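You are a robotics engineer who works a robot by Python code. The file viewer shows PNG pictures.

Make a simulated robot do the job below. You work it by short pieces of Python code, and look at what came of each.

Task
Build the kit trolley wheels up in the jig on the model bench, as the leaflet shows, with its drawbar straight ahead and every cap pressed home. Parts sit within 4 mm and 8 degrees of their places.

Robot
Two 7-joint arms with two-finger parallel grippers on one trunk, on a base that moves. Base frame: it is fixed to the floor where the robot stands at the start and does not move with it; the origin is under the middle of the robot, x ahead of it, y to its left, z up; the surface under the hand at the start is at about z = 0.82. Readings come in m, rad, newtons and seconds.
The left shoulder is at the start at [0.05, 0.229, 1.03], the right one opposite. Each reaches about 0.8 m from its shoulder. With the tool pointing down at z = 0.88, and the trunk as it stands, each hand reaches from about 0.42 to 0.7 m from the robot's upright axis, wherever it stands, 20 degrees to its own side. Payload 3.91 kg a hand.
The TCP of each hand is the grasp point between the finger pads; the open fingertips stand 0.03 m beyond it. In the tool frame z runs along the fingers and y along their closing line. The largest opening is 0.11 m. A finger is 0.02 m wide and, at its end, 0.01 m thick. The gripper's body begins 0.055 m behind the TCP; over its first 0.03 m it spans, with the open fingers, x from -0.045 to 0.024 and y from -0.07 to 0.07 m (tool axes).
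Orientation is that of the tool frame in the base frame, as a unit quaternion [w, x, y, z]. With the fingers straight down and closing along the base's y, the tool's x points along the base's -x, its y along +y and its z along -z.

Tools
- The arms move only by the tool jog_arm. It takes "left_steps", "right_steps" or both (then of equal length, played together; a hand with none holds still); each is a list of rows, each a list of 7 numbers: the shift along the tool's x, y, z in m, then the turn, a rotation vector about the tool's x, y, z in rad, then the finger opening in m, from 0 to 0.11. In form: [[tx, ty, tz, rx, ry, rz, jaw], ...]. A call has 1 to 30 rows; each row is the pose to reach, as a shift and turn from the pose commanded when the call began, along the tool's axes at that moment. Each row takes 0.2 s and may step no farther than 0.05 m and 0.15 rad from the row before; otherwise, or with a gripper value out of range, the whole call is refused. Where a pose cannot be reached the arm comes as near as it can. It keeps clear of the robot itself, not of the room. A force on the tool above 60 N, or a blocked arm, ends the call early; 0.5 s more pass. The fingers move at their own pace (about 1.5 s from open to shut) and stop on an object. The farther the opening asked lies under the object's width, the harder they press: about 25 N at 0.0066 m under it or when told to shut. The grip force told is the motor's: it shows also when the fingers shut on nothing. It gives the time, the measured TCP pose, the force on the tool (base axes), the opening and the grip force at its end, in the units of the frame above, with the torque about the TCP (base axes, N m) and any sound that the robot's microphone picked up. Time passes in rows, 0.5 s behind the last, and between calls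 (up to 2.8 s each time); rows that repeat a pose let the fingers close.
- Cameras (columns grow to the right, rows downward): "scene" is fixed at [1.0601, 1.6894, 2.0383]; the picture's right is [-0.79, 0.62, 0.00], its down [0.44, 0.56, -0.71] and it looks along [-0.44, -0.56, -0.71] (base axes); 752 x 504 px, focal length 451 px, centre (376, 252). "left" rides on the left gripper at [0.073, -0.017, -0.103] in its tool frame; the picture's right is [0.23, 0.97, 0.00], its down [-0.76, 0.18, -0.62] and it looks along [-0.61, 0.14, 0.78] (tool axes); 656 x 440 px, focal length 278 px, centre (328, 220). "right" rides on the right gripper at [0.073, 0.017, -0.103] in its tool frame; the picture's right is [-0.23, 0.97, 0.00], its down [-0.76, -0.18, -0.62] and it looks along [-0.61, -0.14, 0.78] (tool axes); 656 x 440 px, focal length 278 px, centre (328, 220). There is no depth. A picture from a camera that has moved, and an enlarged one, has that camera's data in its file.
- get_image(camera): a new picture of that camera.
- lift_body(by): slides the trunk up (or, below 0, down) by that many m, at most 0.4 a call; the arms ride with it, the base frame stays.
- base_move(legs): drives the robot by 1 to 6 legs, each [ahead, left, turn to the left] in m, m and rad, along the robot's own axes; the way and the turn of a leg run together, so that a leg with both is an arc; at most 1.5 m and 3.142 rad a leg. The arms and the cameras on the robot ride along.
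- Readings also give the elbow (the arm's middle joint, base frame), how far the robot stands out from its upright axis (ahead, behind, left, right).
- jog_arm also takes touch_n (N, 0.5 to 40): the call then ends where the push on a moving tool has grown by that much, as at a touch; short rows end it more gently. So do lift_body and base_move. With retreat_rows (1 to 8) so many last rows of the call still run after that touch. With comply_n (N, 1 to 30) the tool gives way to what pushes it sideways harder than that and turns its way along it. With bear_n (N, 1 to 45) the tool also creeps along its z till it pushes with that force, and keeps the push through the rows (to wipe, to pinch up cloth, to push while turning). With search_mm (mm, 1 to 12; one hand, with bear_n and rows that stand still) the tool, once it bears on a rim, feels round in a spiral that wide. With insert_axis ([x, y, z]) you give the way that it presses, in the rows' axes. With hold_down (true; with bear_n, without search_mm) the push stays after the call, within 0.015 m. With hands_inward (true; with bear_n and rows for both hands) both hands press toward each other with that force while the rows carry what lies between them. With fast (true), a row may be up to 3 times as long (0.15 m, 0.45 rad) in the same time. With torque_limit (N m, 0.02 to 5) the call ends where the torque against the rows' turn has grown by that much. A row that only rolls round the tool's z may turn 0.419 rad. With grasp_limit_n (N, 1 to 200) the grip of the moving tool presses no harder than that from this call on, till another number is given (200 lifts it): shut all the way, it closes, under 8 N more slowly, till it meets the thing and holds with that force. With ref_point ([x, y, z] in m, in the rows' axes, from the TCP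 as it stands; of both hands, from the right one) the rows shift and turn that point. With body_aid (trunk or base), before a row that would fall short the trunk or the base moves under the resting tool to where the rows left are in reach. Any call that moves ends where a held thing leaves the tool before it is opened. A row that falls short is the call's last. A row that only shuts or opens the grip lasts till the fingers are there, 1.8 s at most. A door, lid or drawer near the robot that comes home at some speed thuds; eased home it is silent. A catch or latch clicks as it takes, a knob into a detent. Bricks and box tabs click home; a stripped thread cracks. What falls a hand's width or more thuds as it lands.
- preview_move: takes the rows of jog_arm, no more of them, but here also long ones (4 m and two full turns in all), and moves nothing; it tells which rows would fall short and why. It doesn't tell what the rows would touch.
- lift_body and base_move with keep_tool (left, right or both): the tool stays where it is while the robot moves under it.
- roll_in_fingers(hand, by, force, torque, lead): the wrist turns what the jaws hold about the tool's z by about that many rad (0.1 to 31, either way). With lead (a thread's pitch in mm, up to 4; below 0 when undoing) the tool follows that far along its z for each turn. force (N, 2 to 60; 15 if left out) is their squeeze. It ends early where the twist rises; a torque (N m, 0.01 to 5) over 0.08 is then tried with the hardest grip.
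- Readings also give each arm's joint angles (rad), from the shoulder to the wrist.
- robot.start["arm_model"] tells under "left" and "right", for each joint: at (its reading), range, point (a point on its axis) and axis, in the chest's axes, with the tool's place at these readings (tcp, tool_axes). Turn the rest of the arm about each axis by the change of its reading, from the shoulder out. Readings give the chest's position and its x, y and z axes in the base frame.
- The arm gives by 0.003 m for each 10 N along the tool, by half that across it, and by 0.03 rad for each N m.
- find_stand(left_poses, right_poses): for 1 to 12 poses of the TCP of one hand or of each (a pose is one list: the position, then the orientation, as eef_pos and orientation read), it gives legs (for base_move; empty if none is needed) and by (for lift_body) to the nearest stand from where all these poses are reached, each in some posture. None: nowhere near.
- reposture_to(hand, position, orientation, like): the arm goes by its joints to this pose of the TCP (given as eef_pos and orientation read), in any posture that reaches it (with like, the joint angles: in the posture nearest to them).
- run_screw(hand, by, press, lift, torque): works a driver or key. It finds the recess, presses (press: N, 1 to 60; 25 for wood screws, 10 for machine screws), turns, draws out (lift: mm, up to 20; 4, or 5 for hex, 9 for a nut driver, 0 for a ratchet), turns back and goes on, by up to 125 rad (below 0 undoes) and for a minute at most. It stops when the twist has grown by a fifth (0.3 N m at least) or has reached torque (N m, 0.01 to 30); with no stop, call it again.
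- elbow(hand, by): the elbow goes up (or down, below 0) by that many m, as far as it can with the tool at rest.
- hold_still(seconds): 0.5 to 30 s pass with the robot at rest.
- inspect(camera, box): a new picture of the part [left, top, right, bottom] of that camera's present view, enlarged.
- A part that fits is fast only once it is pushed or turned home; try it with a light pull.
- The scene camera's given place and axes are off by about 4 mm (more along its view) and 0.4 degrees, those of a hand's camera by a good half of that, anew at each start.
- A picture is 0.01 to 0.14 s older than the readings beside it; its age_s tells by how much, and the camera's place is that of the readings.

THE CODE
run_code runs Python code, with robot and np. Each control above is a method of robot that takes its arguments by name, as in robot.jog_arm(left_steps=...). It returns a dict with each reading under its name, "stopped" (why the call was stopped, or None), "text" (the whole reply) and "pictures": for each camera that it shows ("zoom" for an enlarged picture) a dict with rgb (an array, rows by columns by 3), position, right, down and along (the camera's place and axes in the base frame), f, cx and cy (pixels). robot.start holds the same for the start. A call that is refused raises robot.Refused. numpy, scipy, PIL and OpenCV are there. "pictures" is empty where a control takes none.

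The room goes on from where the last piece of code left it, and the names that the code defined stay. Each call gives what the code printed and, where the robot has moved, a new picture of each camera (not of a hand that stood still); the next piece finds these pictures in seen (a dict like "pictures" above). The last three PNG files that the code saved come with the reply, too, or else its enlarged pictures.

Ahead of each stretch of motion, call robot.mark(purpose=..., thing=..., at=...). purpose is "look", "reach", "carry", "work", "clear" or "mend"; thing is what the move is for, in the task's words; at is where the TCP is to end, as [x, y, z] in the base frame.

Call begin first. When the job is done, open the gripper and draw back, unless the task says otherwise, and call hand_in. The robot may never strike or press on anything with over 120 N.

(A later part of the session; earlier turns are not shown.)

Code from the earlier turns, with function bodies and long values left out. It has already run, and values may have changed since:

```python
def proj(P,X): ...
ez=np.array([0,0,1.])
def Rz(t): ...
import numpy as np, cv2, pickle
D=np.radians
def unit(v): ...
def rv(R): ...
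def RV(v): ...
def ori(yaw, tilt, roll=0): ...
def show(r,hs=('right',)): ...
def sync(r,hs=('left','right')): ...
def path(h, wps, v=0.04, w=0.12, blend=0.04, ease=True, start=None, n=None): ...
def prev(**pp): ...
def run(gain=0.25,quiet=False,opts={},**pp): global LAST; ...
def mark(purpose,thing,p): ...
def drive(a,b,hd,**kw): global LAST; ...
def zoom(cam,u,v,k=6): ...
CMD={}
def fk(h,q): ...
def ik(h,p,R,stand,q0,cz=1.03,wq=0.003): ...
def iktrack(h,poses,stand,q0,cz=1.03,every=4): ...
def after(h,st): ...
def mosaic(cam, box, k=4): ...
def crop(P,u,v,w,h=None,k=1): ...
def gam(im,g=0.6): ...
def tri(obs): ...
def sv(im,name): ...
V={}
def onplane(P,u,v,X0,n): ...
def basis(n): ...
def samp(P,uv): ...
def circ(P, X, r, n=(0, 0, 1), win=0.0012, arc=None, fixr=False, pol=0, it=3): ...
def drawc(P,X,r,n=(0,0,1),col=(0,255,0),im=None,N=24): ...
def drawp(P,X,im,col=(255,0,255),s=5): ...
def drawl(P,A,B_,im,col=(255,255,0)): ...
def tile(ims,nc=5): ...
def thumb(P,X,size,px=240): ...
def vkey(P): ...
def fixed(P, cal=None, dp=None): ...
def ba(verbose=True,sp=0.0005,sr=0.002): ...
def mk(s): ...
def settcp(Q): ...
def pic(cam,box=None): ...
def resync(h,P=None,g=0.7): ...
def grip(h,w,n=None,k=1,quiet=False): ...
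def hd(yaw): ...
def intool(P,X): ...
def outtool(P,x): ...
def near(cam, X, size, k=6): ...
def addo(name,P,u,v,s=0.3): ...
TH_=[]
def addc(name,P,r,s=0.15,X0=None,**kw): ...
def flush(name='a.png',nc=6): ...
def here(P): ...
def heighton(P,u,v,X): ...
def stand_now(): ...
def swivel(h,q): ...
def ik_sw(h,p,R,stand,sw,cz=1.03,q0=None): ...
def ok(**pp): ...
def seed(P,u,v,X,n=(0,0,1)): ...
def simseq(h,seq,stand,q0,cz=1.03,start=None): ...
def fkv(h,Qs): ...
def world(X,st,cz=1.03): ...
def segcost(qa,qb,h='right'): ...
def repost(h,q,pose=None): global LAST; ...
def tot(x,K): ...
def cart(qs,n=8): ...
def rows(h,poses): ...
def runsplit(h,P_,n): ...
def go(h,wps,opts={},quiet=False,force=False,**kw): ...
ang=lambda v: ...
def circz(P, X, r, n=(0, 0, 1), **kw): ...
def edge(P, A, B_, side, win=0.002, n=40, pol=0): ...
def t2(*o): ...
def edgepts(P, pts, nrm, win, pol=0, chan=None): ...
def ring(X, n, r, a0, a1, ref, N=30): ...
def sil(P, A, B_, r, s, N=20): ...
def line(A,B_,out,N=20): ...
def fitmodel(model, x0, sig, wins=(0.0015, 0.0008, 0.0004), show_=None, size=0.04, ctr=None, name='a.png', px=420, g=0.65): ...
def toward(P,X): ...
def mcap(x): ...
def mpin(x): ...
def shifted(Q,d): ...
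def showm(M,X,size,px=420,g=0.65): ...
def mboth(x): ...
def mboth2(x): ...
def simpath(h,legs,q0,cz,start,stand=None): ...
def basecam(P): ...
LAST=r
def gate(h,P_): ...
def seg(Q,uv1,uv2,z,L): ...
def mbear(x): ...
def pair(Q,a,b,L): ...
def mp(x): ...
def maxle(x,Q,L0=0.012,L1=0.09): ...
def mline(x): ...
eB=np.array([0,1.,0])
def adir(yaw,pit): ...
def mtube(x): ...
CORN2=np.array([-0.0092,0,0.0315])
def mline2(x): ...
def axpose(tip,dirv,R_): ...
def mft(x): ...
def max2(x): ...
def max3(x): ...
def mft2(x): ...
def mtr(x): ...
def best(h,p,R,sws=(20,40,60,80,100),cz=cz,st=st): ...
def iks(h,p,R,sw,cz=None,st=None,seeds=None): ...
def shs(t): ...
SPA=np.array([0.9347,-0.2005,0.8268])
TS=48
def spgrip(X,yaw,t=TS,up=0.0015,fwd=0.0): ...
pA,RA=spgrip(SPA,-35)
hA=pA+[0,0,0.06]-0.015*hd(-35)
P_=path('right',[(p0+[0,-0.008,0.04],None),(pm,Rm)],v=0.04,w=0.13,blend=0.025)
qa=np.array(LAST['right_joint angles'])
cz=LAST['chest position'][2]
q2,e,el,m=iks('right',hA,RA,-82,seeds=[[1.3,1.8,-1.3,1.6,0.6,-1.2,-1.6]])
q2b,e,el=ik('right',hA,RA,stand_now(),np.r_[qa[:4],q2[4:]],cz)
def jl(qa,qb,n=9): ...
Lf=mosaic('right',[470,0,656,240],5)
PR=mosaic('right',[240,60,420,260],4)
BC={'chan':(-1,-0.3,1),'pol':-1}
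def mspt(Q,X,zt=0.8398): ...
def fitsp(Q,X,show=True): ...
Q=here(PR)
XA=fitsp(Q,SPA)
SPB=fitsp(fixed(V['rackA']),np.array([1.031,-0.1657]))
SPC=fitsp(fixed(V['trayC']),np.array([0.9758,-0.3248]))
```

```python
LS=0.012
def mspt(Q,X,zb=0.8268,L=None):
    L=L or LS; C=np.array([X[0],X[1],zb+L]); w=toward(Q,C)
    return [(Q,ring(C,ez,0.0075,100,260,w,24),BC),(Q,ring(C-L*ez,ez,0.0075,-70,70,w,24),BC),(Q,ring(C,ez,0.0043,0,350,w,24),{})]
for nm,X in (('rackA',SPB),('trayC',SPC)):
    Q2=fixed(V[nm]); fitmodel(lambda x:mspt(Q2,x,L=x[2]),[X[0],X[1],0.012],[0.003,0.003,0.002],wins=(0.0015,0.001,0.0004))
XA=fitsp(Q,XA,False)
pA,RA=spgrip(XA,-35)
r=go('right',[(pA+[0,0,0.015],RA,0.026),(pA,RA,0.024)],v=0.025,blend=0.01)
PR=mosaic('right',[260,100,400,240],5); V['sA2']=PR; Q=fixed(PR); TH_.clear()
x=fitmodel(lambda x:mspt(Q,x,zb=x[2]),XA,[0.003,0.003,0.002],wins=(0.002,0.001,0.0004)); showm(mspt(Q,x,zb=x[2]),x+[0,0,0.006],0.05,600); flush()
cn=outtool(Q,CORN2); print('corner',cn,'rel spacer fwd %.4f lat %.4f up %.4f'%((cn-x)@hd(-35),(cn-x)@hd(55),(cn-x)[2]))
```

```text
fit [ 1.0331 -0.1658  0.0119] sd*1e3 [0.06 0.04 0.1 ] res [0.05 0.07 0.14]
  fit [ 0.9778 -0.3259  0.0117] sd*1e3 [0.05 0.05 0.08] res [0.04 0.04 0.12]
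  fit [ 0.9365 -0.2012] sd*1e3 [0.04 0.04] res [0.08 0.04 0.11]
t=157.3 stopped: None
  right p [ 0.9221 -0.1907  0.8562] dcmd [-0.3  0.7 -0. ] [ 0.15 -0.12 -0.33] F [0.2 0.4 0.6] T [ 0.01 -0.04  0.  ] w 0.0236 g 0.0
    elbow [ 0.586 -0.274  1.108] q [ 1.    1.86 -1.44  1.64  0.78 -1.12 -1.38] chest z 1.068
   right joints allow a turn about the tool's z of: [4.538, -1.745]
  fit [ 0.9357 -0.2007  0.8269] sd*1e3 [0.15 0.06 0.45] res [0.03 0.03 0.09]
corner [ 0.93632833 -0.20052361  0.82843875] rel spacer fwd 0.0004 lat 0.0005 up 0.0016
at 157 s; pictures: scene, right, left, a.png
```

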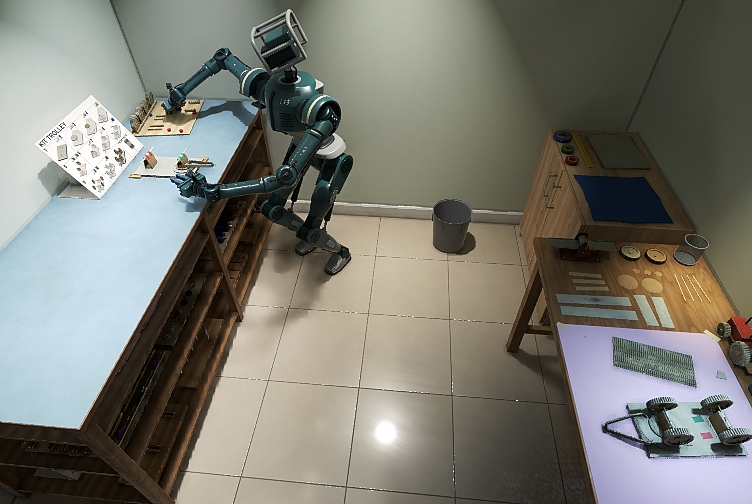

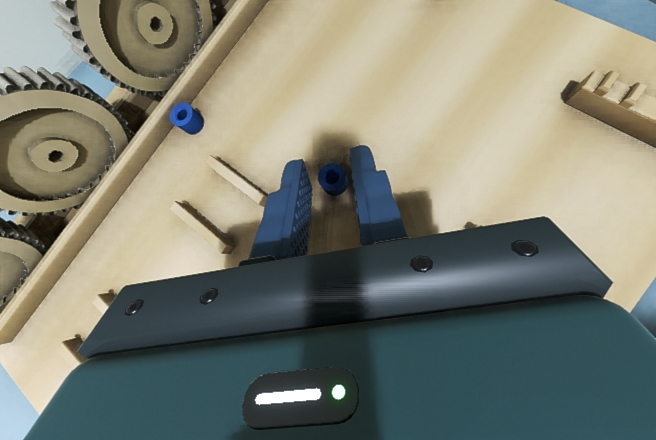

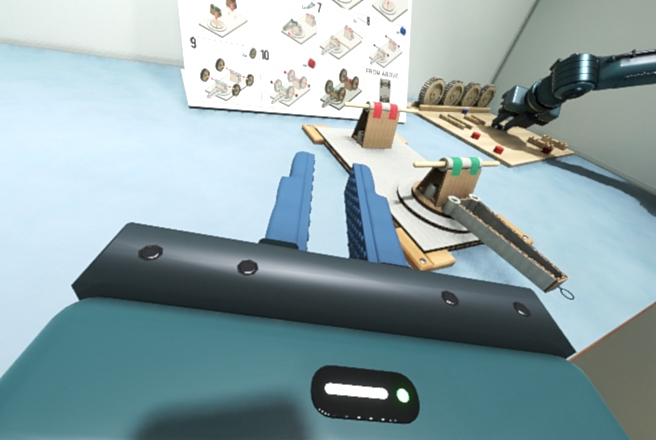

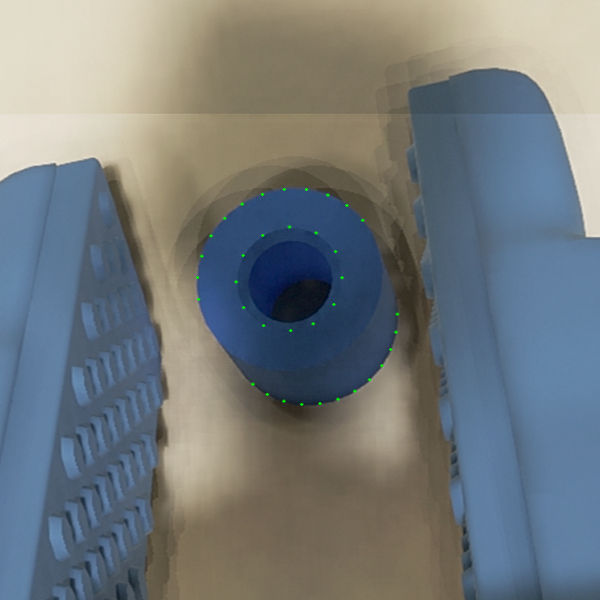

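```python
r=grip('right',0.0,15)
PR=mosaic('right',[280,130,390,230],6); V['sA3']=PR; Q=here(PR); TH_.clear()
def msp(Q,C,s,far=True):
    # C: centre of the face toward the camera, s: axis pointing away from the camera
    w=toward(Q,C); y=Q['tcp'][1][:,1]; up=np.cross(y,s); up*=np.sign(up@Q['tcp'][1][:,2])
    M=[(Q,ring(C,s,0.0075,-55,55,up,20),BC),(Q,ring(C,s,0.0043,0,350,up,24),{}),(Q,ring(C,s,0.0033,-80,80,up,16),{})][:2]
    if far: M.append((Q,ring(C+LS*s,s,0.0075,-50,50,-up,20),BC))
    return M
def sdir(s0,x): return unit(RV(np.array(x))@s0)
def fithand(Q,X0):
    y=Q['tcp'][1][:,1]; h=np.cross(y,-ez); h*=np.sign(h@Q['tcp'][1][:,2])
    f=lambda x:msp(Q,x[:3],sdir(-ez,x[3]*y+x[4]*h))
    x=fitmodel(f,[X0[0],X0[1],X0[2]+LS,0,0],[0.002,0.002,0.0004,0.02,0.004],wins=(0.0015,0.0007,0.0004)); showm(f(x),x[:3],0.035,600)
    return intool(Q,x[:3]),Q['tcp'][1].T@sdir(-ez,x[3]*y+x[4]*h)
HS,HSD=fithand(Q,x); print(HS,HSD); flush()
def place(Xface,R0_,dirv,HS,HSD):
    R=RV(np.cross(R0_@HSD,dirv))@R0_; R=RV(np.cross(R@HSD,dirv))@R
    return np.array(Xface)-R@HS,R
RP=ori(-90,-(90-TS))
pf,Rf=place([0.6626,0.3552+0.014,0.8872],RP,hd(90),HS,HSD); print(pf,Rf)
p0=CMD['right'][0]
W=[(p0+[-0.003,0.003,0.045],None),(np.array([0.80,0.08,0.975]),RV(0.55*rv(Rf@RA.T))@RA),(pf+[0.005,-0.01,0.05],Rf),(pf,Rf)]
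P_=path('right',W,v=0.042,w=0.13,blend=0.03); print(len(P_),ok(right=P_),gate('right',P_))
print(np.round([np.r_[p+R@HS,p+R@[0.073,0.017,-0.103]] for p,R,j in P_],3))
```

```text
t=158.1 stopped: None
  right p [ 0.9217 -0.1907  0.8562] dcmd [-0.7  0.7 -0. ] [ 0.04 -0.13 -0.36] F [-0.3  0.4  0.4] T [-0.01 -0.02  0.01] w 0.0142 g 12.9
    elbow [ 0.586 -0.274  1.108] q [ 1.    1.86 -1.44  1.64  0.78 -1.12 -1.38] chest z 1.0679
   right joints allow a turn about the tool's z of: [4.538, -1.745]
  fit [ 0.9359 -0.2005  0.8389 -0.0059  0.0002] sd*1e3 [0.14 0.06 0.34 7.81 3.78] res [0.03 0.08 0.03]
[-0.00143714 -0.00013482  0.02443352] [-0.74743809  0.00021406  0.66433144]
[0.66246146 0.3518939  0.9045078 ] [[-0.00015954 -0.99999998  0.00014272]
 [-0.74743809  0.00021406  0.66433144]
 [-0.66433145 -0.00000069 -0.74743811]]
  model right rows 19 elbow min b -0.282 min z 1.00 margin 0.28 err 0.0000 [ 1.1   1.03 -1.04  1.84  1.28 -1.03  0.13]
19 True True
[[ 0.935 -0.2    0.852  0.888 -0.188  0.993]
 [ 0.93  -0.192  0.876  0.885 -0.182  1.017]
 [ 0.917 -0.163  0.892  0.878 -0.163  1.035]
 [ 0.9   -0.126  0.9    0.868 -0.139  1.044]
 [ 0.883 -0.09   0.908  0.858 -0.116  1.052]
 [ 0.866 -0.053  0.917  0.846 -0.093  1.059]
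 [ 0.849 -0.016  0.926  0.835 -0.069  1.064]
 [ 0.832  0.021  0.935  0.822 -0.046  1.067]
 [ 0.815  0.058  0.944  0.808 -0.021  1.07 ]
 [ 0.797  0.096  0.949  0.792  0.005  1.066]
 [ 0.778  0.135  0.948  0.774  0.034  1.056]
 [ 0.759  0.174  0.945  0.754  0.063  1.045]
 [ 0.74   0.212  0.943  0.734  0.094  1.032]
 [ 0.72   0.251  0.942  0.713  0.125  1.02 ]
 [ 0.702  0.29   0.94   0.691  0.157  1.007]
 [ 0.683  0.328  0.938  0.669  0.191  0.994]
 [ 0.669  0.357  0.925  0.652  0.217  0.972]
 [ 0.664  0.367  0.901  0.647  0.226  0.946]
 [ 0.663  0.369  0.887  0.645  0.229  0.933]]
at 158 s; pictures: scene, right, a.png
```

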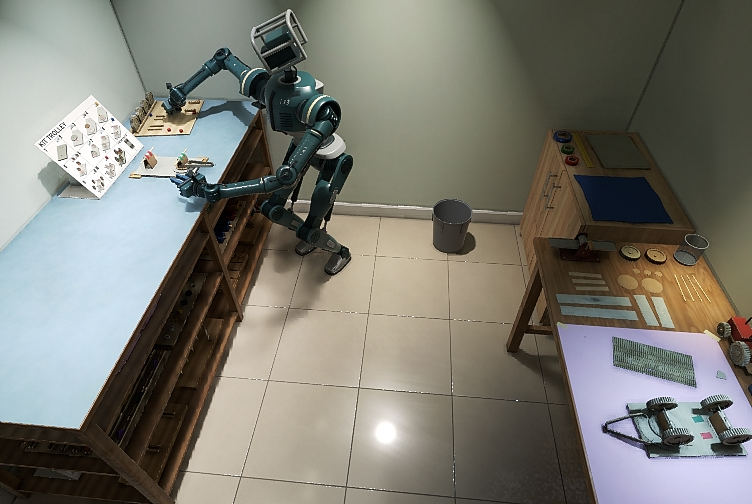

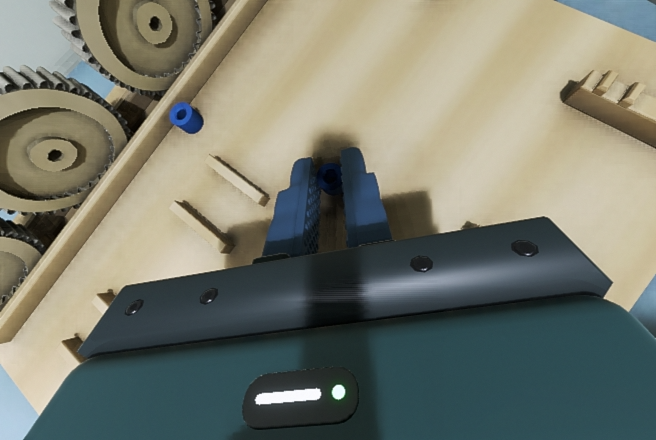

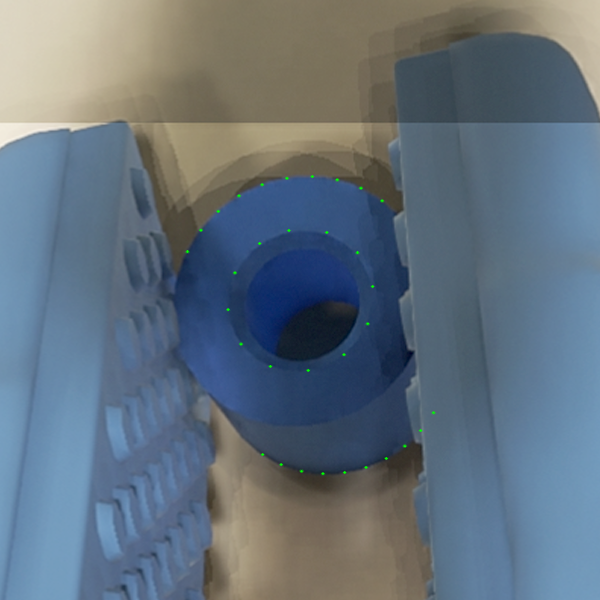

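```python
mark('carry','blue spacer',pf-0.036*eB)
r=run(gain=0,right=P_)
PR=mosaic('right',[270,110,400,260],6); V['sA4']=PR
QL=fixed(pic('left')); u,v=proj(QL,[0.6626,0.345,0.887]); PL=mosaic('left',[u-55,v-35,u+55,v+35],6); V['sA4l']=PL
sv(gam(PR['rgb'],0.7),'a.png'); sv(gam(PL['rgb'],0.7),'b.png')
```

```text
t=162.4 stopped: None
  right p [0.6607 0.3526 0.9037] dcmd [-1.7  0.7 -0.8] [-0.27 -0.02  0.23] F [-0.3  0.4  1.6] T [ 0.01 -0.01 -0.02] w 0.0141 g 14.7
    elbow [ 0.676 -0.069  1.   ] q [ 1.14  1.04 -1.08  1.84  1.3  -1.01  0.13] chest z 1.0661
   right joints allow a turn about the tool's z of: [2.967, -3.142]
at 162 s; pictures: scene, right, a.png, b.png
```

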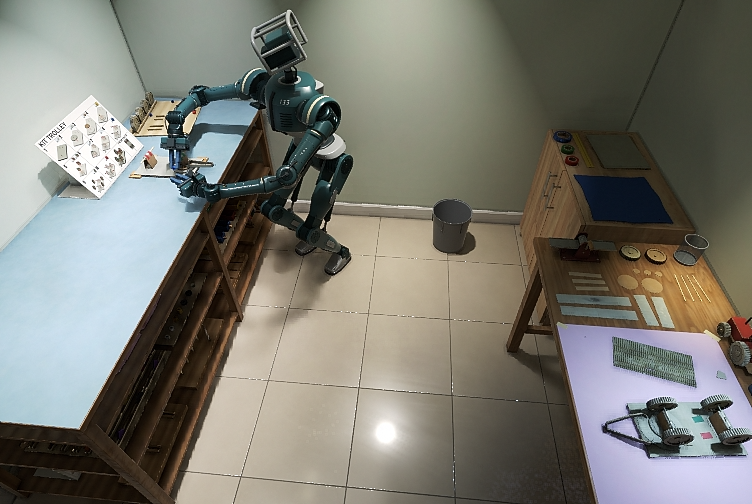

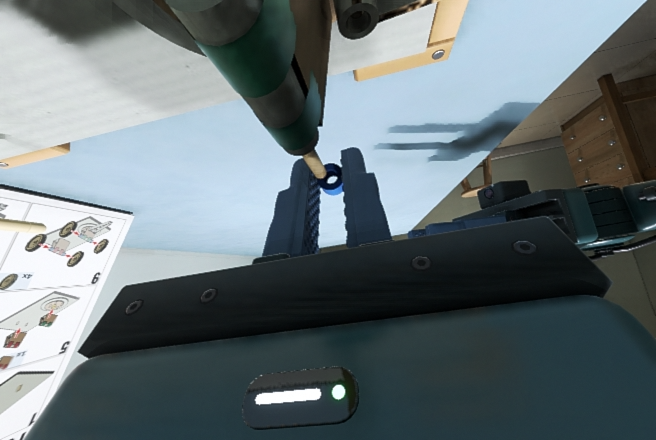

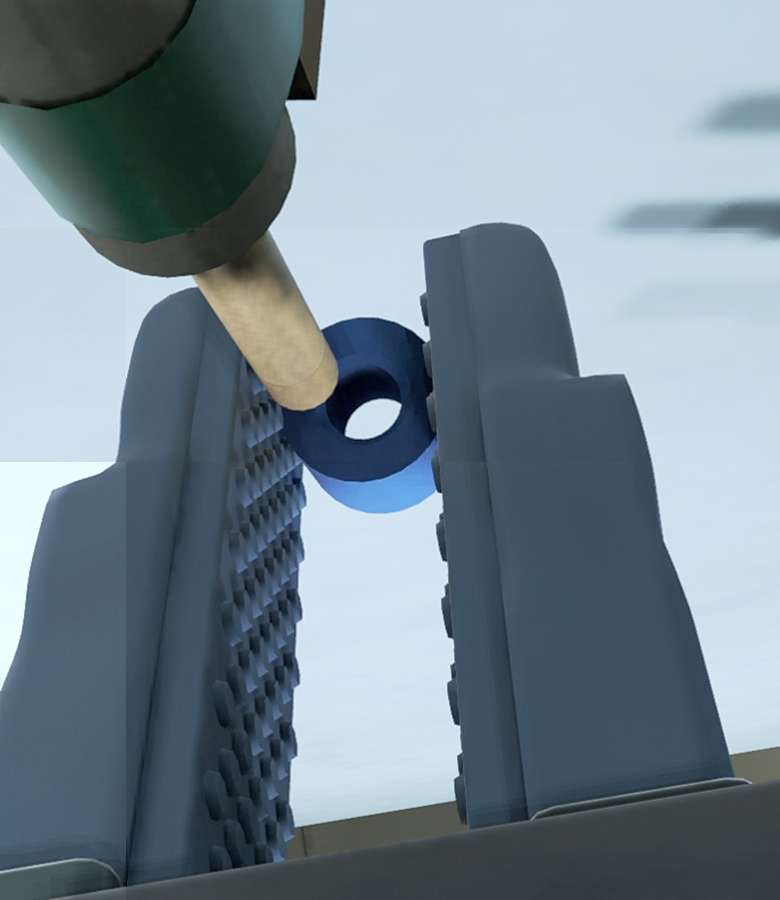

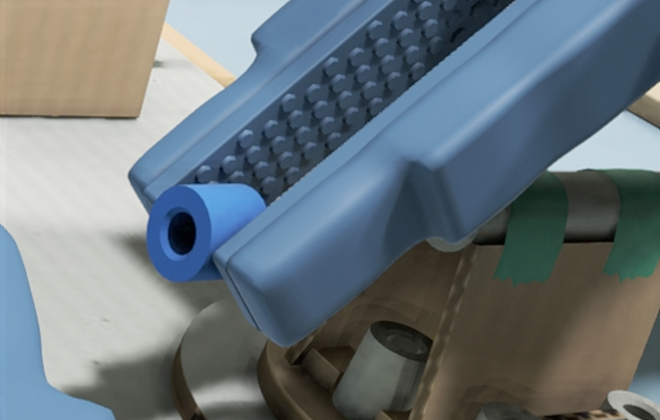

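```python
PL=mosaic('left',[385,130,510,200],6); V['sA4l']=PL
PR=mosaic('right',[250,80,400,220],6); V['sA4']=PR
TUBE={'F':np.array([0.6627,0.2872,0.8873]),'R':np.array([0.8223,0.2868,0.8873])}
def align(PR,PL,ax,side,tipb,feats,partR,partL,sigH=(0.0003,0.0002,0.0003,0.008),yaw0=0,sy=0.01,wins=(0.002,0.001,0.0005,0.0004),size=0.07,x0=None,px=700):
    # side +1: left end, -1: right end. returns part face, part axis, axle tip, axle axis in the tube's frame
    QR0,QL0=fixed(PR),(fixed(PL) if PL is not None else None); T=TUBE[ax]
    def geo(x):
        QR=shifted(QR0,x[0:3]); QL=shifted(QL0,x[3:6]) if QL0 else None
        d=hd(90+np.degrees(x[6])); E=T+side*0.028*d
        da=hd(90+np.degrees(x[6]+x[7])); tip=T+[x[9],0,-0.0003]+side*x[8]*da
        C=outtool(QR,HS+x[10:13]); s=QR['tcp'][1]@RV(np.array([x[14],x[13],0]))@HSD
        return dict(QR=QR,QL=QL,d=d,E=E,da=da,tip=tip,C=C,s=s,T=T,side=side)
    def model(x):
        g=geo(x); return feats(g)+partR(g)+(partL(g) if QL0 else [])
    xi=np.r_[np.zeros(6),yaw0,0,abs(tipb-T[1]),0,np.zeros(5)] if x0 is None else x0
    if x0 is None: xi[3:6]=DL0
    sig=np.r_[[0.0012]*3,[0.0008]*3,sy,0.004,0.0015,0.00015,sigH[:3],sigH[3],0.004]
    x=fitmodel(model,xi,sig,wins=wins); g=geo(x)
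    showm(model(x),(g['tip']+g['C'])/2-side*0.012*eB,size,px)
    v=g['C']-g['tip']; along=v@g['da']; lat=v-along*g['da']
    print('  gap %.2f mm  lateral a %.2f z %.2f  axis err deg'%(along*1000,lat[0]*1000,lat[2]*1000),np.round(np.degrees(np.cross(g['s'],g['da'])),2),'tip b %.4f'%g['tip'][1],'tube yaw %.2f'%np.degrees(x[6]))
    g['x']=x; g['lat']=lat; g['gap']=along; return g
DL0=np.array([-0.0014,0,0.0012])
def f_pull(g):
    QR,QL,E,d,tip,da=g['QR'],g['QL'],g['E'],g['d'],g['tip'],g['da']; w=toward(QR,E)
    M=[(QR,ring(E,d,0.007,-65,65,w,24),{}),(QR,ring(tip-0.0025*da,da,0.003,-70,70,w,16),{})]
    M+=[(QR,sil(QR,tip-0.024*da,tip-0.004*da,0.003,s,16),{}) for s in (1,-1)]
    return M
def f_tubeL(g):
    QL,T,d=g['QL'],g['T'],g['d']; w=toward(QL,T)
    return [(QL,ring(T-0.028*d,d,0.007,-20,70,w,14),{}),(QL,sil(QL,T-0.027*d,T-0.022*d,0.007,1,6),{}),(QL,sil(QL,T-0.005*d,T+0.004*d,0.007,1,8),{})]
def spR(g):
    Q,C,s=g['QR'],g['C'],g['s']
    return [(Q,ring(C,s,0.0075,-50,25,-ez,14),BC),(Q,ring(C+LS*s,s,0.0075,-50,50,ez,20),BC),(Q,ring(C+(LS-0.001)*s,s,0.0033,-70,70,ez,16),{}),(Q,ring(C+0.001*s,s,0.0033,-70,70,-ez,2),{})][:3]
def spL(g):
    Q,C,s=g['QL'],g['C']+LS*g['s'],g['s']; w=toward(Q,C)
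    return [(Q,ring(C,s,0.0075,110,250,w,20),BC),(Q,ring(C,s,0.0043,0,350,w,24),{}),(Q,sil(Q,C-0.001*s,C-0.011*s,0.0075,-1,10),{})]
TH_.clear()
g=align(PR,PL,'F',1,0.3552,lambda g:f_pull(g)+f_tubeL(g),spR,spL,size=0.1,px=900); flush(nc=2)
```

```text
fit [-0.     -0.0019  0.0018 -0.001  -0.0007  0.0009 -0.0136  0.0027  0.0697  0.0001 -0.0001 -0.     -0.      0.007  -0.001 ] sd*1e3 [0.1  0.27 0.12 0.38 0.59 0.2  2.9  2.67 0.22 0.12 0.13 0.07 0.23 5.63 3.93] res [0.05 0.05 0.03 0.05 0.1  0.13 0.31 0.03 0.03 0.16 0.22 0.23 0.1 ]
  gap 10.44 mm  lateral a -3.28 z -1.53  axis err deg [ 0.66 -0.01 -0.94] tip b 0.3569 tube yaw -0.78
at 162 s; pictures: a.png
```

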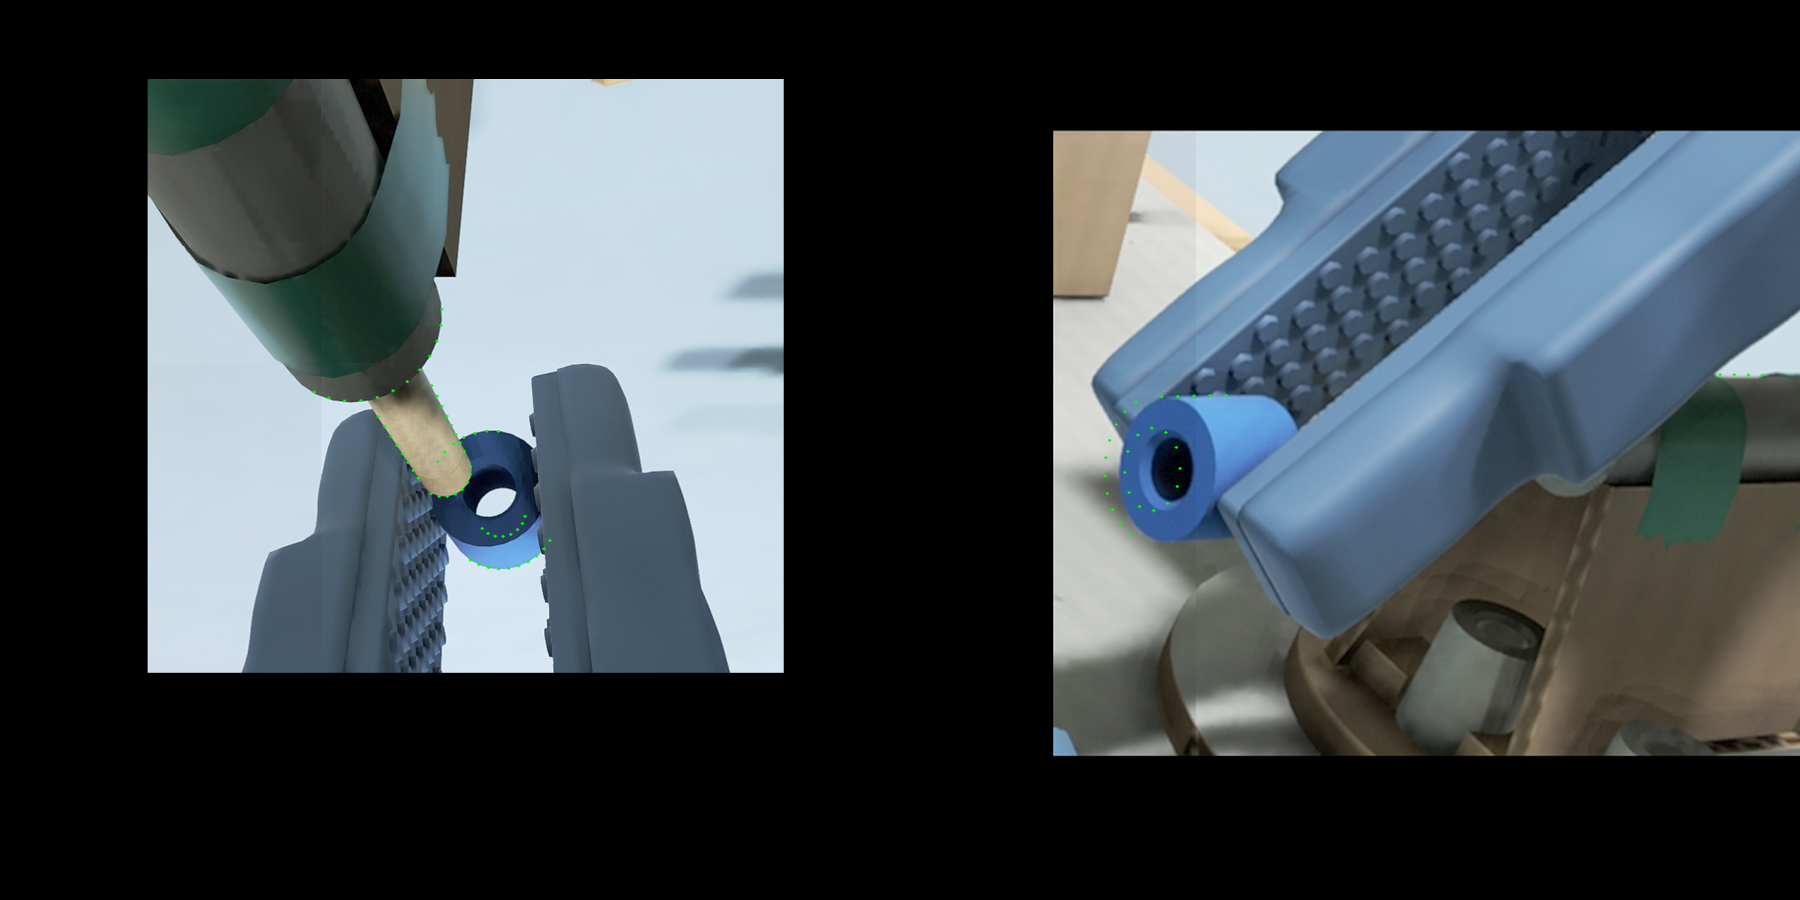

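```python
def spR(g):
    Q,C,s=g['QR'],g['C'],g['s']
    return [(Q,ring(C,s,0.0075,-5,50,-ez,14),{}),(Q,ring(C+LS*s,s,0.0075,-25,50,ez,20),{}),(Q,ring(C+(LS-0.001)*s,s,0.0033,-70,30,-ez,16),{'pol':-1}),(Q,ring(C+0.001*s,s,0.0033,-70,30,ez,16),{'pol':-1})]
def spL(g):
    Q,C,s=g['QL'],g['C']+LS*g['s'],g['s']; w=toward(Q,C)
    return [(Q,ring(C,s,0.0075,100,250,w,20),{'chan':(1,0,0),'pol':1}),(Q,ring(C,s,0.0043,-80,80,w,2),{}),(Q,sil(Q,C-0.001*s,C-0.011*s,0.0075,1,10),{})][::2]
x0=g['x'].copy(); x0[1]-=0.001; x0[3]+=0.0005; x0[4]+=0.001
TH_.clear()
g=align(PR,PL,'F',1,0.3552,lambda g:f_pull(g)+f_tubeL(g),spR,spL,size=0.14,px=950,wins=(0.0025,0.001,0.0005,0.0004)); flush(nc=2)
```

```text
fit [-0.     -0.0014  0.0016 -0.0013 -0.0001  0.0011 -0.0117  0.0019  0.0695  0.0001  0.     -0.     -0.0003  0.0167  0.0018] sd*1e3 [0.09 0.28 0.12 0.38 0.63 0.21 2.51 2.57 0.21 0.12 0.12 0.05 0.21 3.95 3.77] res [0.04 0.05 0.02 0.05 0.1  0.14 0.32 0.02 0.01 0.08 0.05 0.13 0.06]
  gap 10.90 mm  lateral a -3.17 z -1.64  axis err deg [ 1.22 -0.01 -0.77] tip b 0.3567 tube yaw -0.67
at 162 s; pictures: a.png
```

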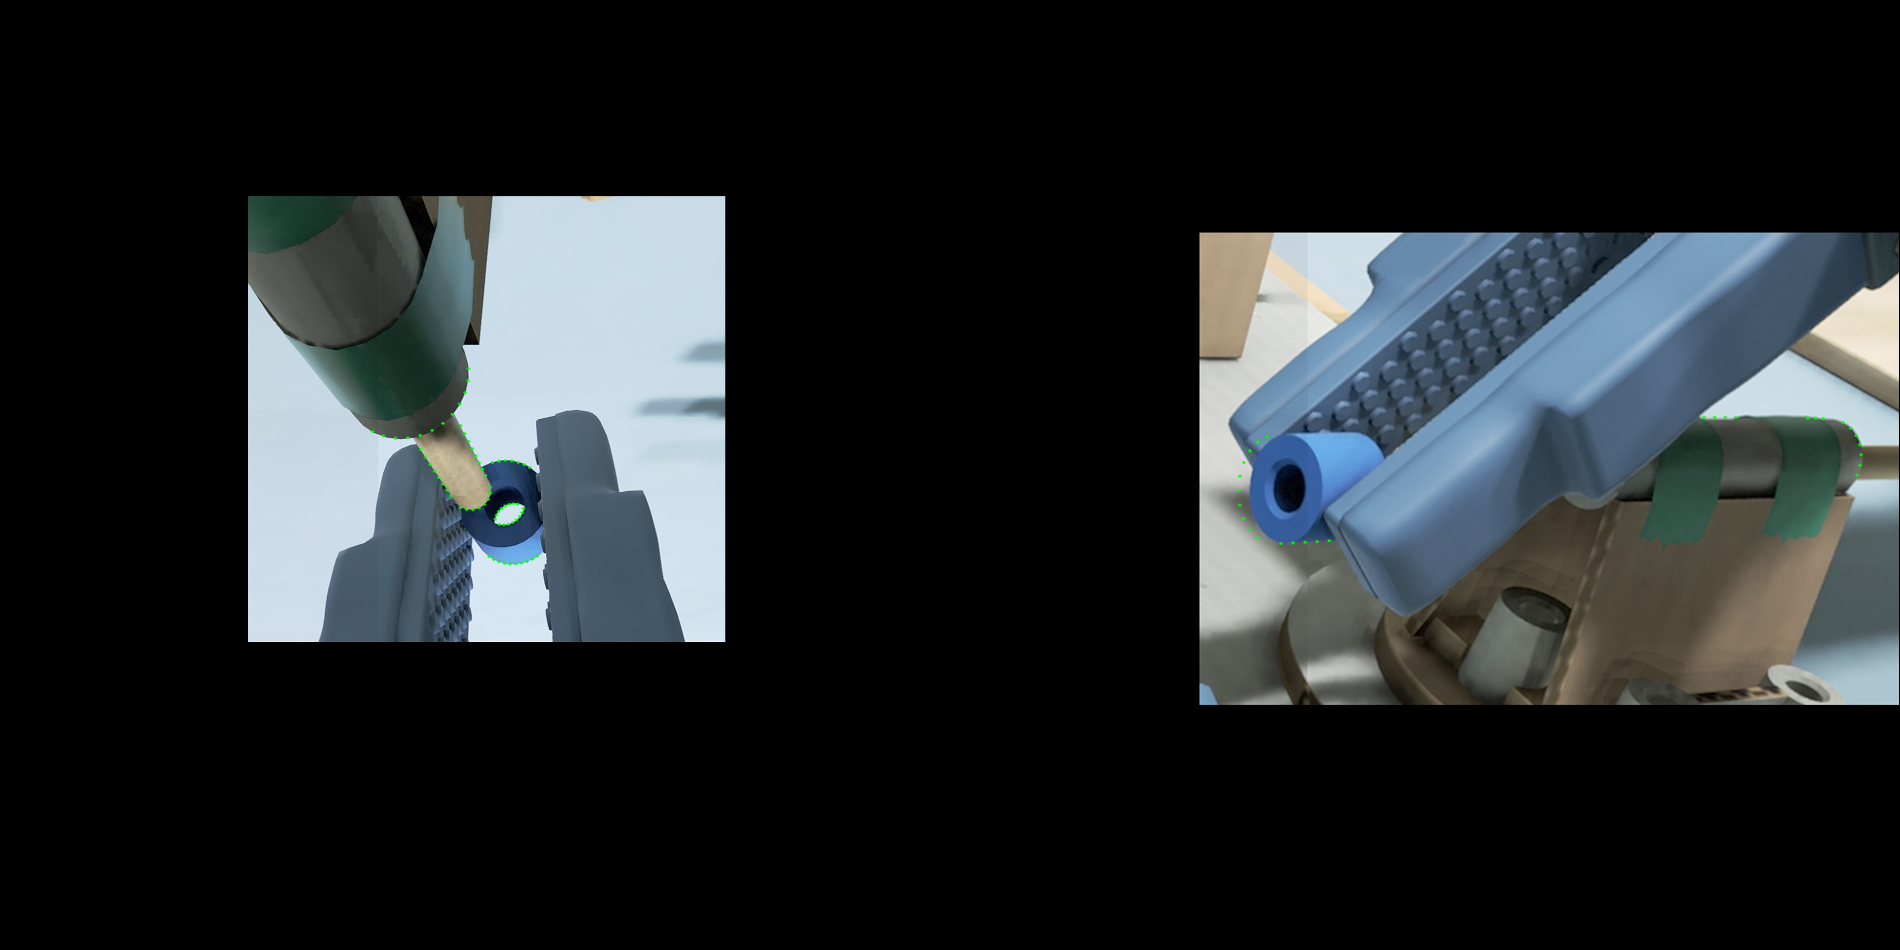

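```python
def correct(g,PR,gap,rot=1.0,h='right',dlat=np.zeros(3)):
    # pose that puts the part's face on the axle's line at the given gap (along +b)
    Q=here(PR); p0,R0_=CMD[h]; Ct=intool(g['QR'],g['C'])
    Rn=RV(rot*np.cross(g['s'],g['da']))@R0_
    return p0+R0_@Ct-Rn@Ct-g['lat']+dlat+(gap-g['gap'])*g['da'],Rn
p1,R1_=correct(g,PR,0.0035,0.7); p0=CMD['right'][0]
r=run(gain=0,right=[(p0+(p1-p0)*t,RV(t*rv(R1_@CMD['right'][1].T))@CMD['right'][1],0.0) for t in (0.4,0.8,1.0)])
PL=mosaic('left',[385,130,510,200],6); V['sA5l']=PL
PR=mosaic('right',[250,80,400,220],6); V['sA5']=PR
def spL(g):
    Q,C,s=g['QL'],g['C'],g['s']
    return [(Q,sil(Q,C+0.009*s,C+0.003*s,0.0075,-1,10),{})]
def spR(g):
    Q,C,s=g['QR'],g['C'],g['s']
    return [(Q,ring(C,s,0.0075,15,50,-ez,10),{}),(Q,ring(C+LS*s,s,0.0075,-25,50,ez,20),{}),(Q,ring(C+0.001*s,s,0.0033,-70,10,ez,16),{'pol':-1})]
TH_.clear()
g=align(PR,PL,'F',1,0.3565,lambda g:f_pull(g)+f_tubeL(g),spR,spL,size=0.09,px=900,yaw0=-0.01,wins=(0.0025,0.001,0.0005,0.0004)); flush(nc=2)
```

```text
t=163.2 stopped: None
  right p [0.6638 0.3448 0.9046] dcmd [0.5 0.5 2.2] [0.11 0.16 0.08] F [-0.7 -0.3 -0.5] T [-0.01  0.01 -0.01] w 0.0141 g 15.3
    elbow [ 0.673 -0.082  1.003] q [ 1.12  1.08 -1.07  1.86  1.31 -0.99  0.13] chest z 1.0661
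   right joints allow a turn about the tool's z of: [2.967, -3.142]
  fit [ 0.0007 -0.0015  0.0015 -0.0011  0.0002  0.0013 -0.0058 -0.0013  0.0699  0.0001 -0.0001  0.     -0.0001  0.0096  0.0005] sd*1e3 [0.15 0.41 0.13 0.39 0.66 0.22 3.53 2.86 0.31 0.12 0.13 0.04 0.23 4.77 3.87] res [0.03 0.08 0.02 0.07 0.03 0.18 0.03 0.02 0.03 0.02 0.03]
  gap 1.03 mm  lateral a 0.34 z 0.43  axis err deg [-0.2   0.   -0.19] tip b 0.3571 tube yaw -0.33
at 163 s; pictures: scene, right, a.png
```

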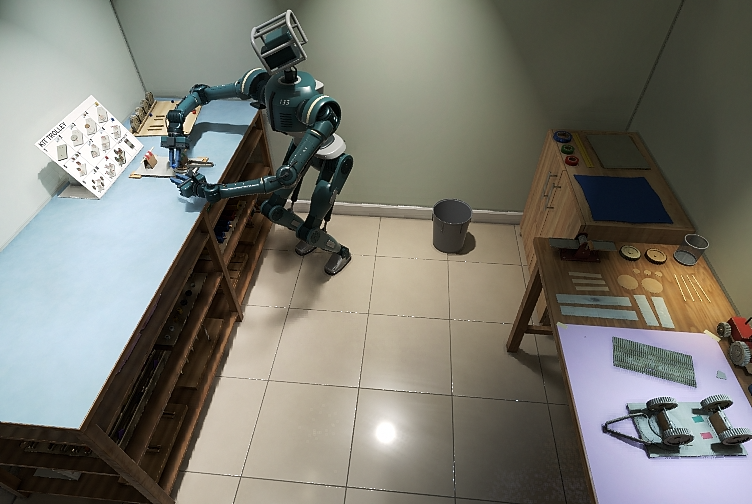

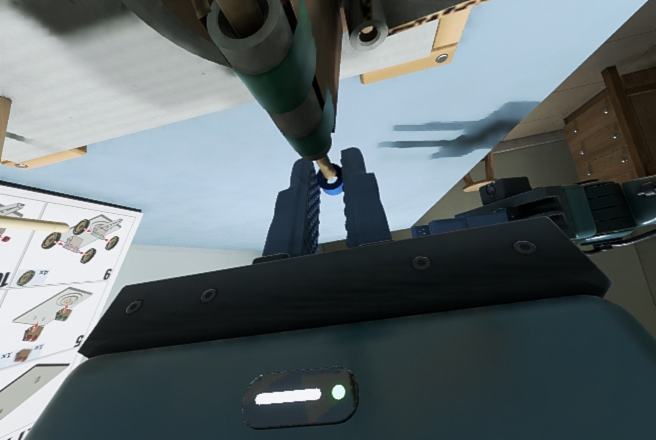

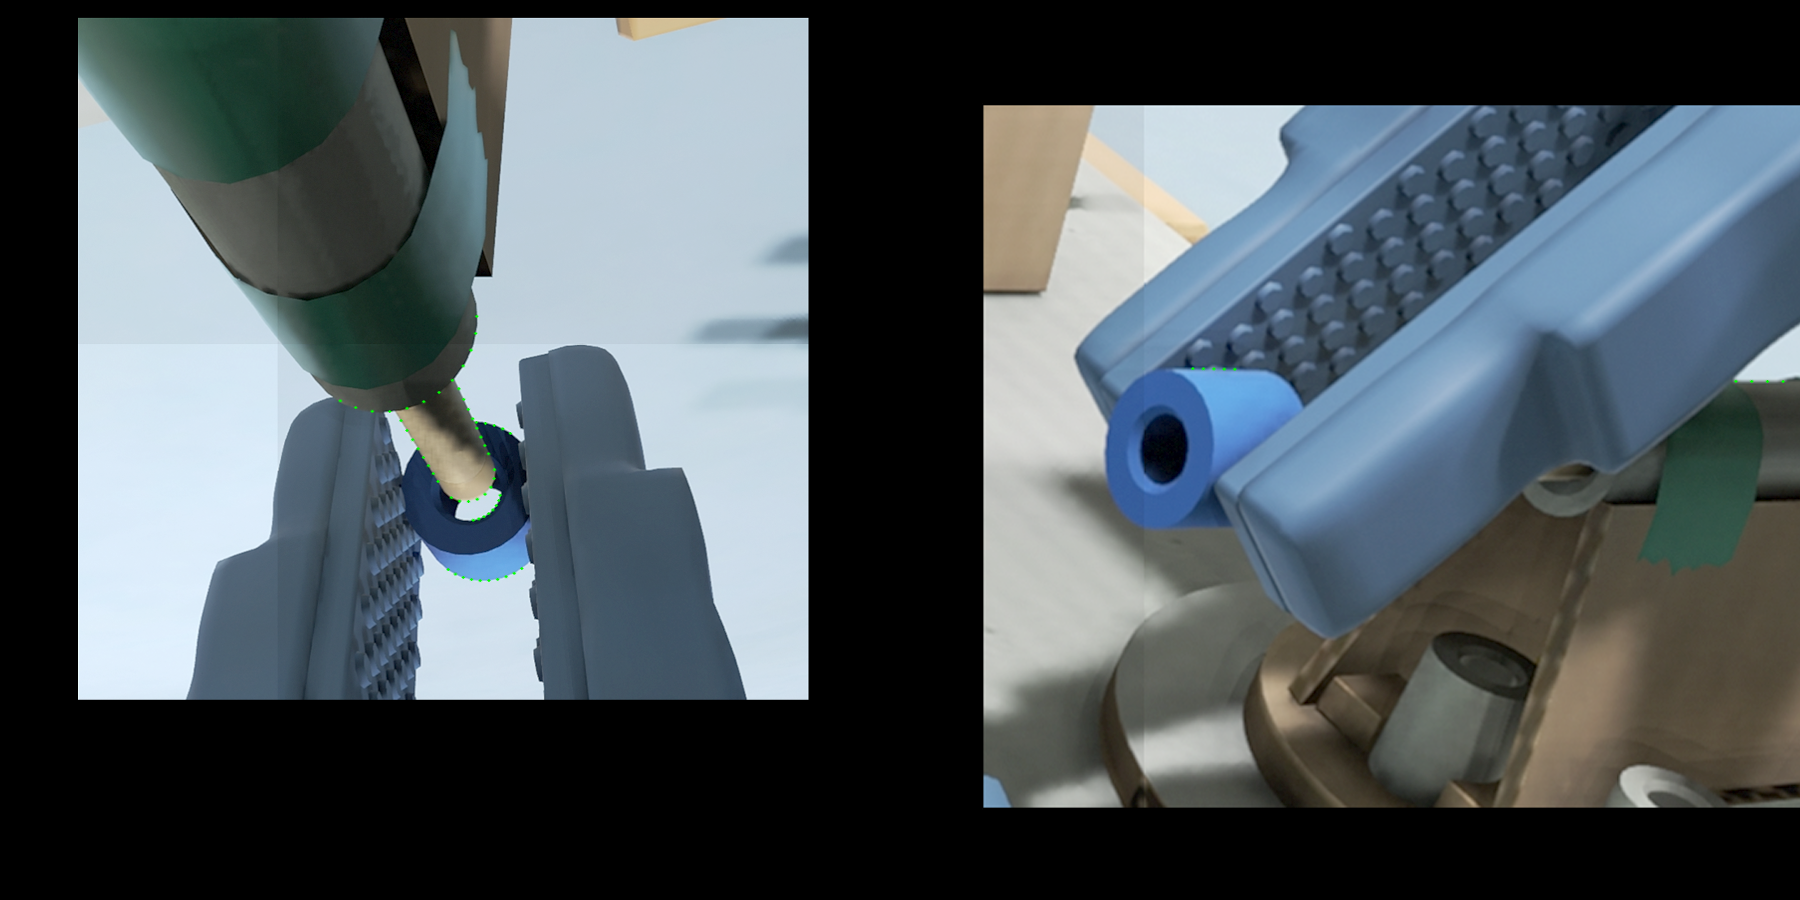

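```python
def slide(g,PR,dist,sgn,h='right',dlat=np.zeros(3),touch=4,steps=(0.0008,0.002,0.0038,0.006,0.009,0.013,0.018,0.023,0.028,0.033,0.038),rot=0.5,jaw=0.0):
    p1,R1_=correct(g,PR,g['gap'],rot,h,dlat); ss=[s for s in steps if s<dist-0.002]+[dist]
    P_=[(p1+sgn*s*g['da'],R1_,jaw) for s in ss]
    return run(gain=0,opts={'touch_n':touch},**{h:P_})
mark('work','blue spacer',CMD['right'][0]-0.022*eB)
r=slide(g,PR,0.022,-1,dlat=np.array([0,0,0.0001]))
PL=mosaic('left',[385,130,510,200],6); V['sA6l']=PL
PR=mosaic('right',[250,80,400,220],6); V['sA6']=PR
sv(tile([gam(PR['rgb'],0.7),gam(PL['rgb'],0.7)],2),'a.png')
```

```text
t=165.2 stopped: None
  right p [0.6639 0.3203 0.9049] dcmd [1.6 0.2 2.4] [0.06 0.06 0.11] F [ 0.4 -0.  -0.2] T [0.04 0.02 0.  ] w 0.0141 g 14.6
    elbow [ 0.674 -0.104  1.009] q [ 1.09  1.15 -1.06  1.92  1.33 -0.96  0.13] chest z 1.0661
   right joints allow a turn about the tool's z of: [2.967, -3.142]
at 165 s; pictures: scene, right, a.png
```

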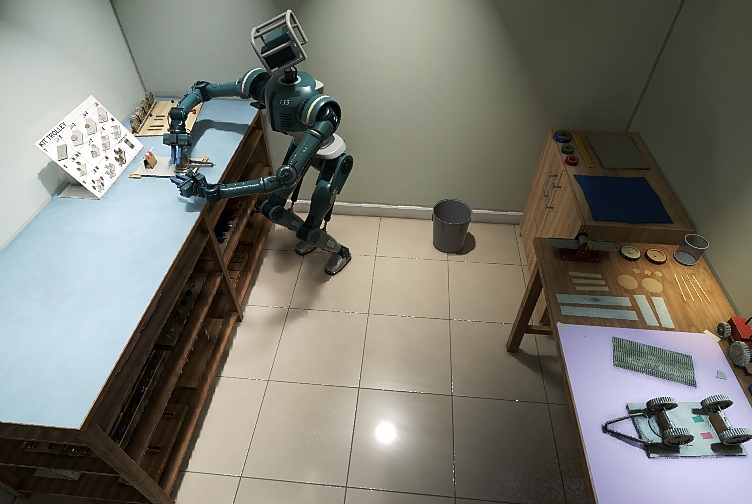

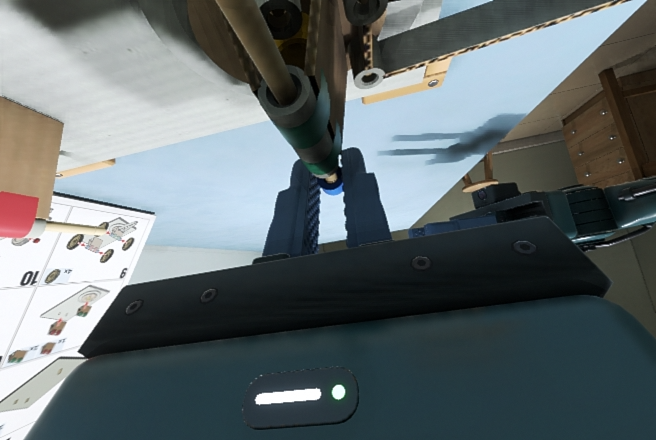

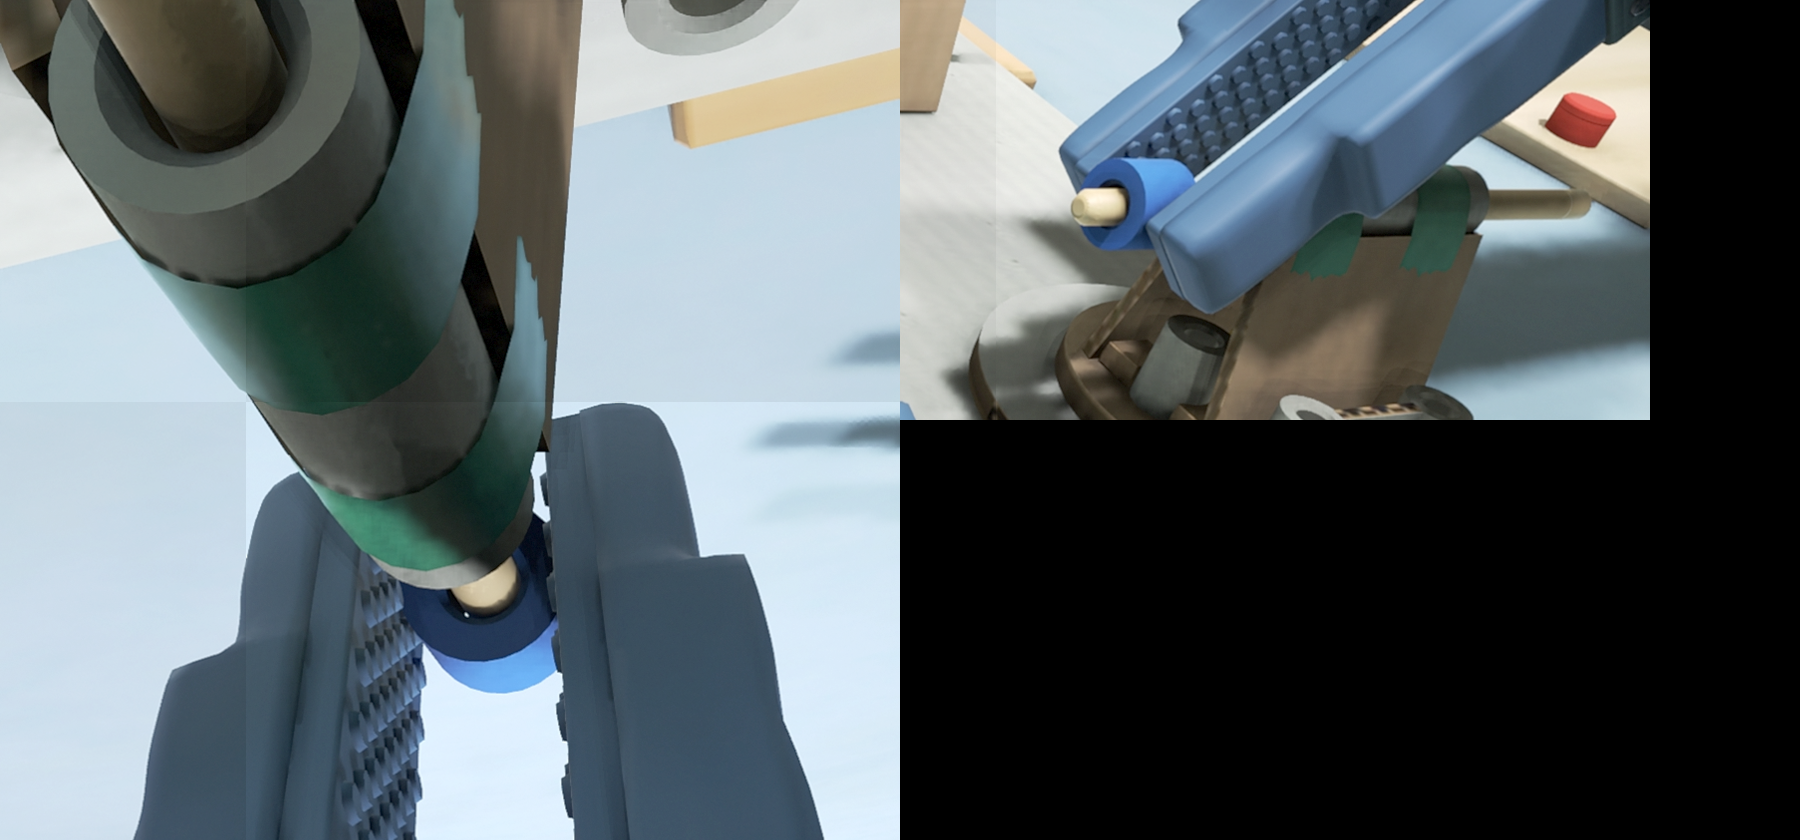

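```python
def nudge_setup(h='right',da=eB):
    p0,R0_=CMD[h]; p1=p0+0.0245*da+0.012*ez
    P_=[(p0,R0_,0.021),(p0+0.004*da+0.003*ez,R0_,0.021),(p0+0.014*da+0.009*ez,R0_,0.021),(p0+0.022*da+0.0115*ez,R0_,0.021),(p1,R0_,0.021),(p1,R0_,0.021),(p1,R0_,0.009)]
    return run(gain=0,**{h:P_})
mark('work','blue spacer',CMD['right'][0]+0.003*eB+0.012*ez)
r=nudge_setup(da=g['da'])
PL=mosaic('left',[385,130,510,200],6); V['sA7l']=PL
PR=mosaic('right',[250,80,400,220],6); V['sA7']=PR
sv(tile([gam(PR['rgb'],0.7),gam(PL['rgb'],0.7)],2),'a.png')
```

```text
t=167.2 stopped: None
  right p [0.6655 0.3459 0.9165] dcmd [3.2 1.3 2. ] [ 0.06  0.   -0.46] F [0.  0.  0.3] T [ 0.01 -0.03  0.03] w 0.0079 g 0.1
    elbow [ 0.674 -0.077  1.006] q [ 1.14  1.06 -1.05  1.85  1.31 -1.02  0.14] chest z 1.0661
   right joints allow a turn about the tool's z of: [2.967, -3.142]
at 167 s; pictures: scene, right, a.png
```

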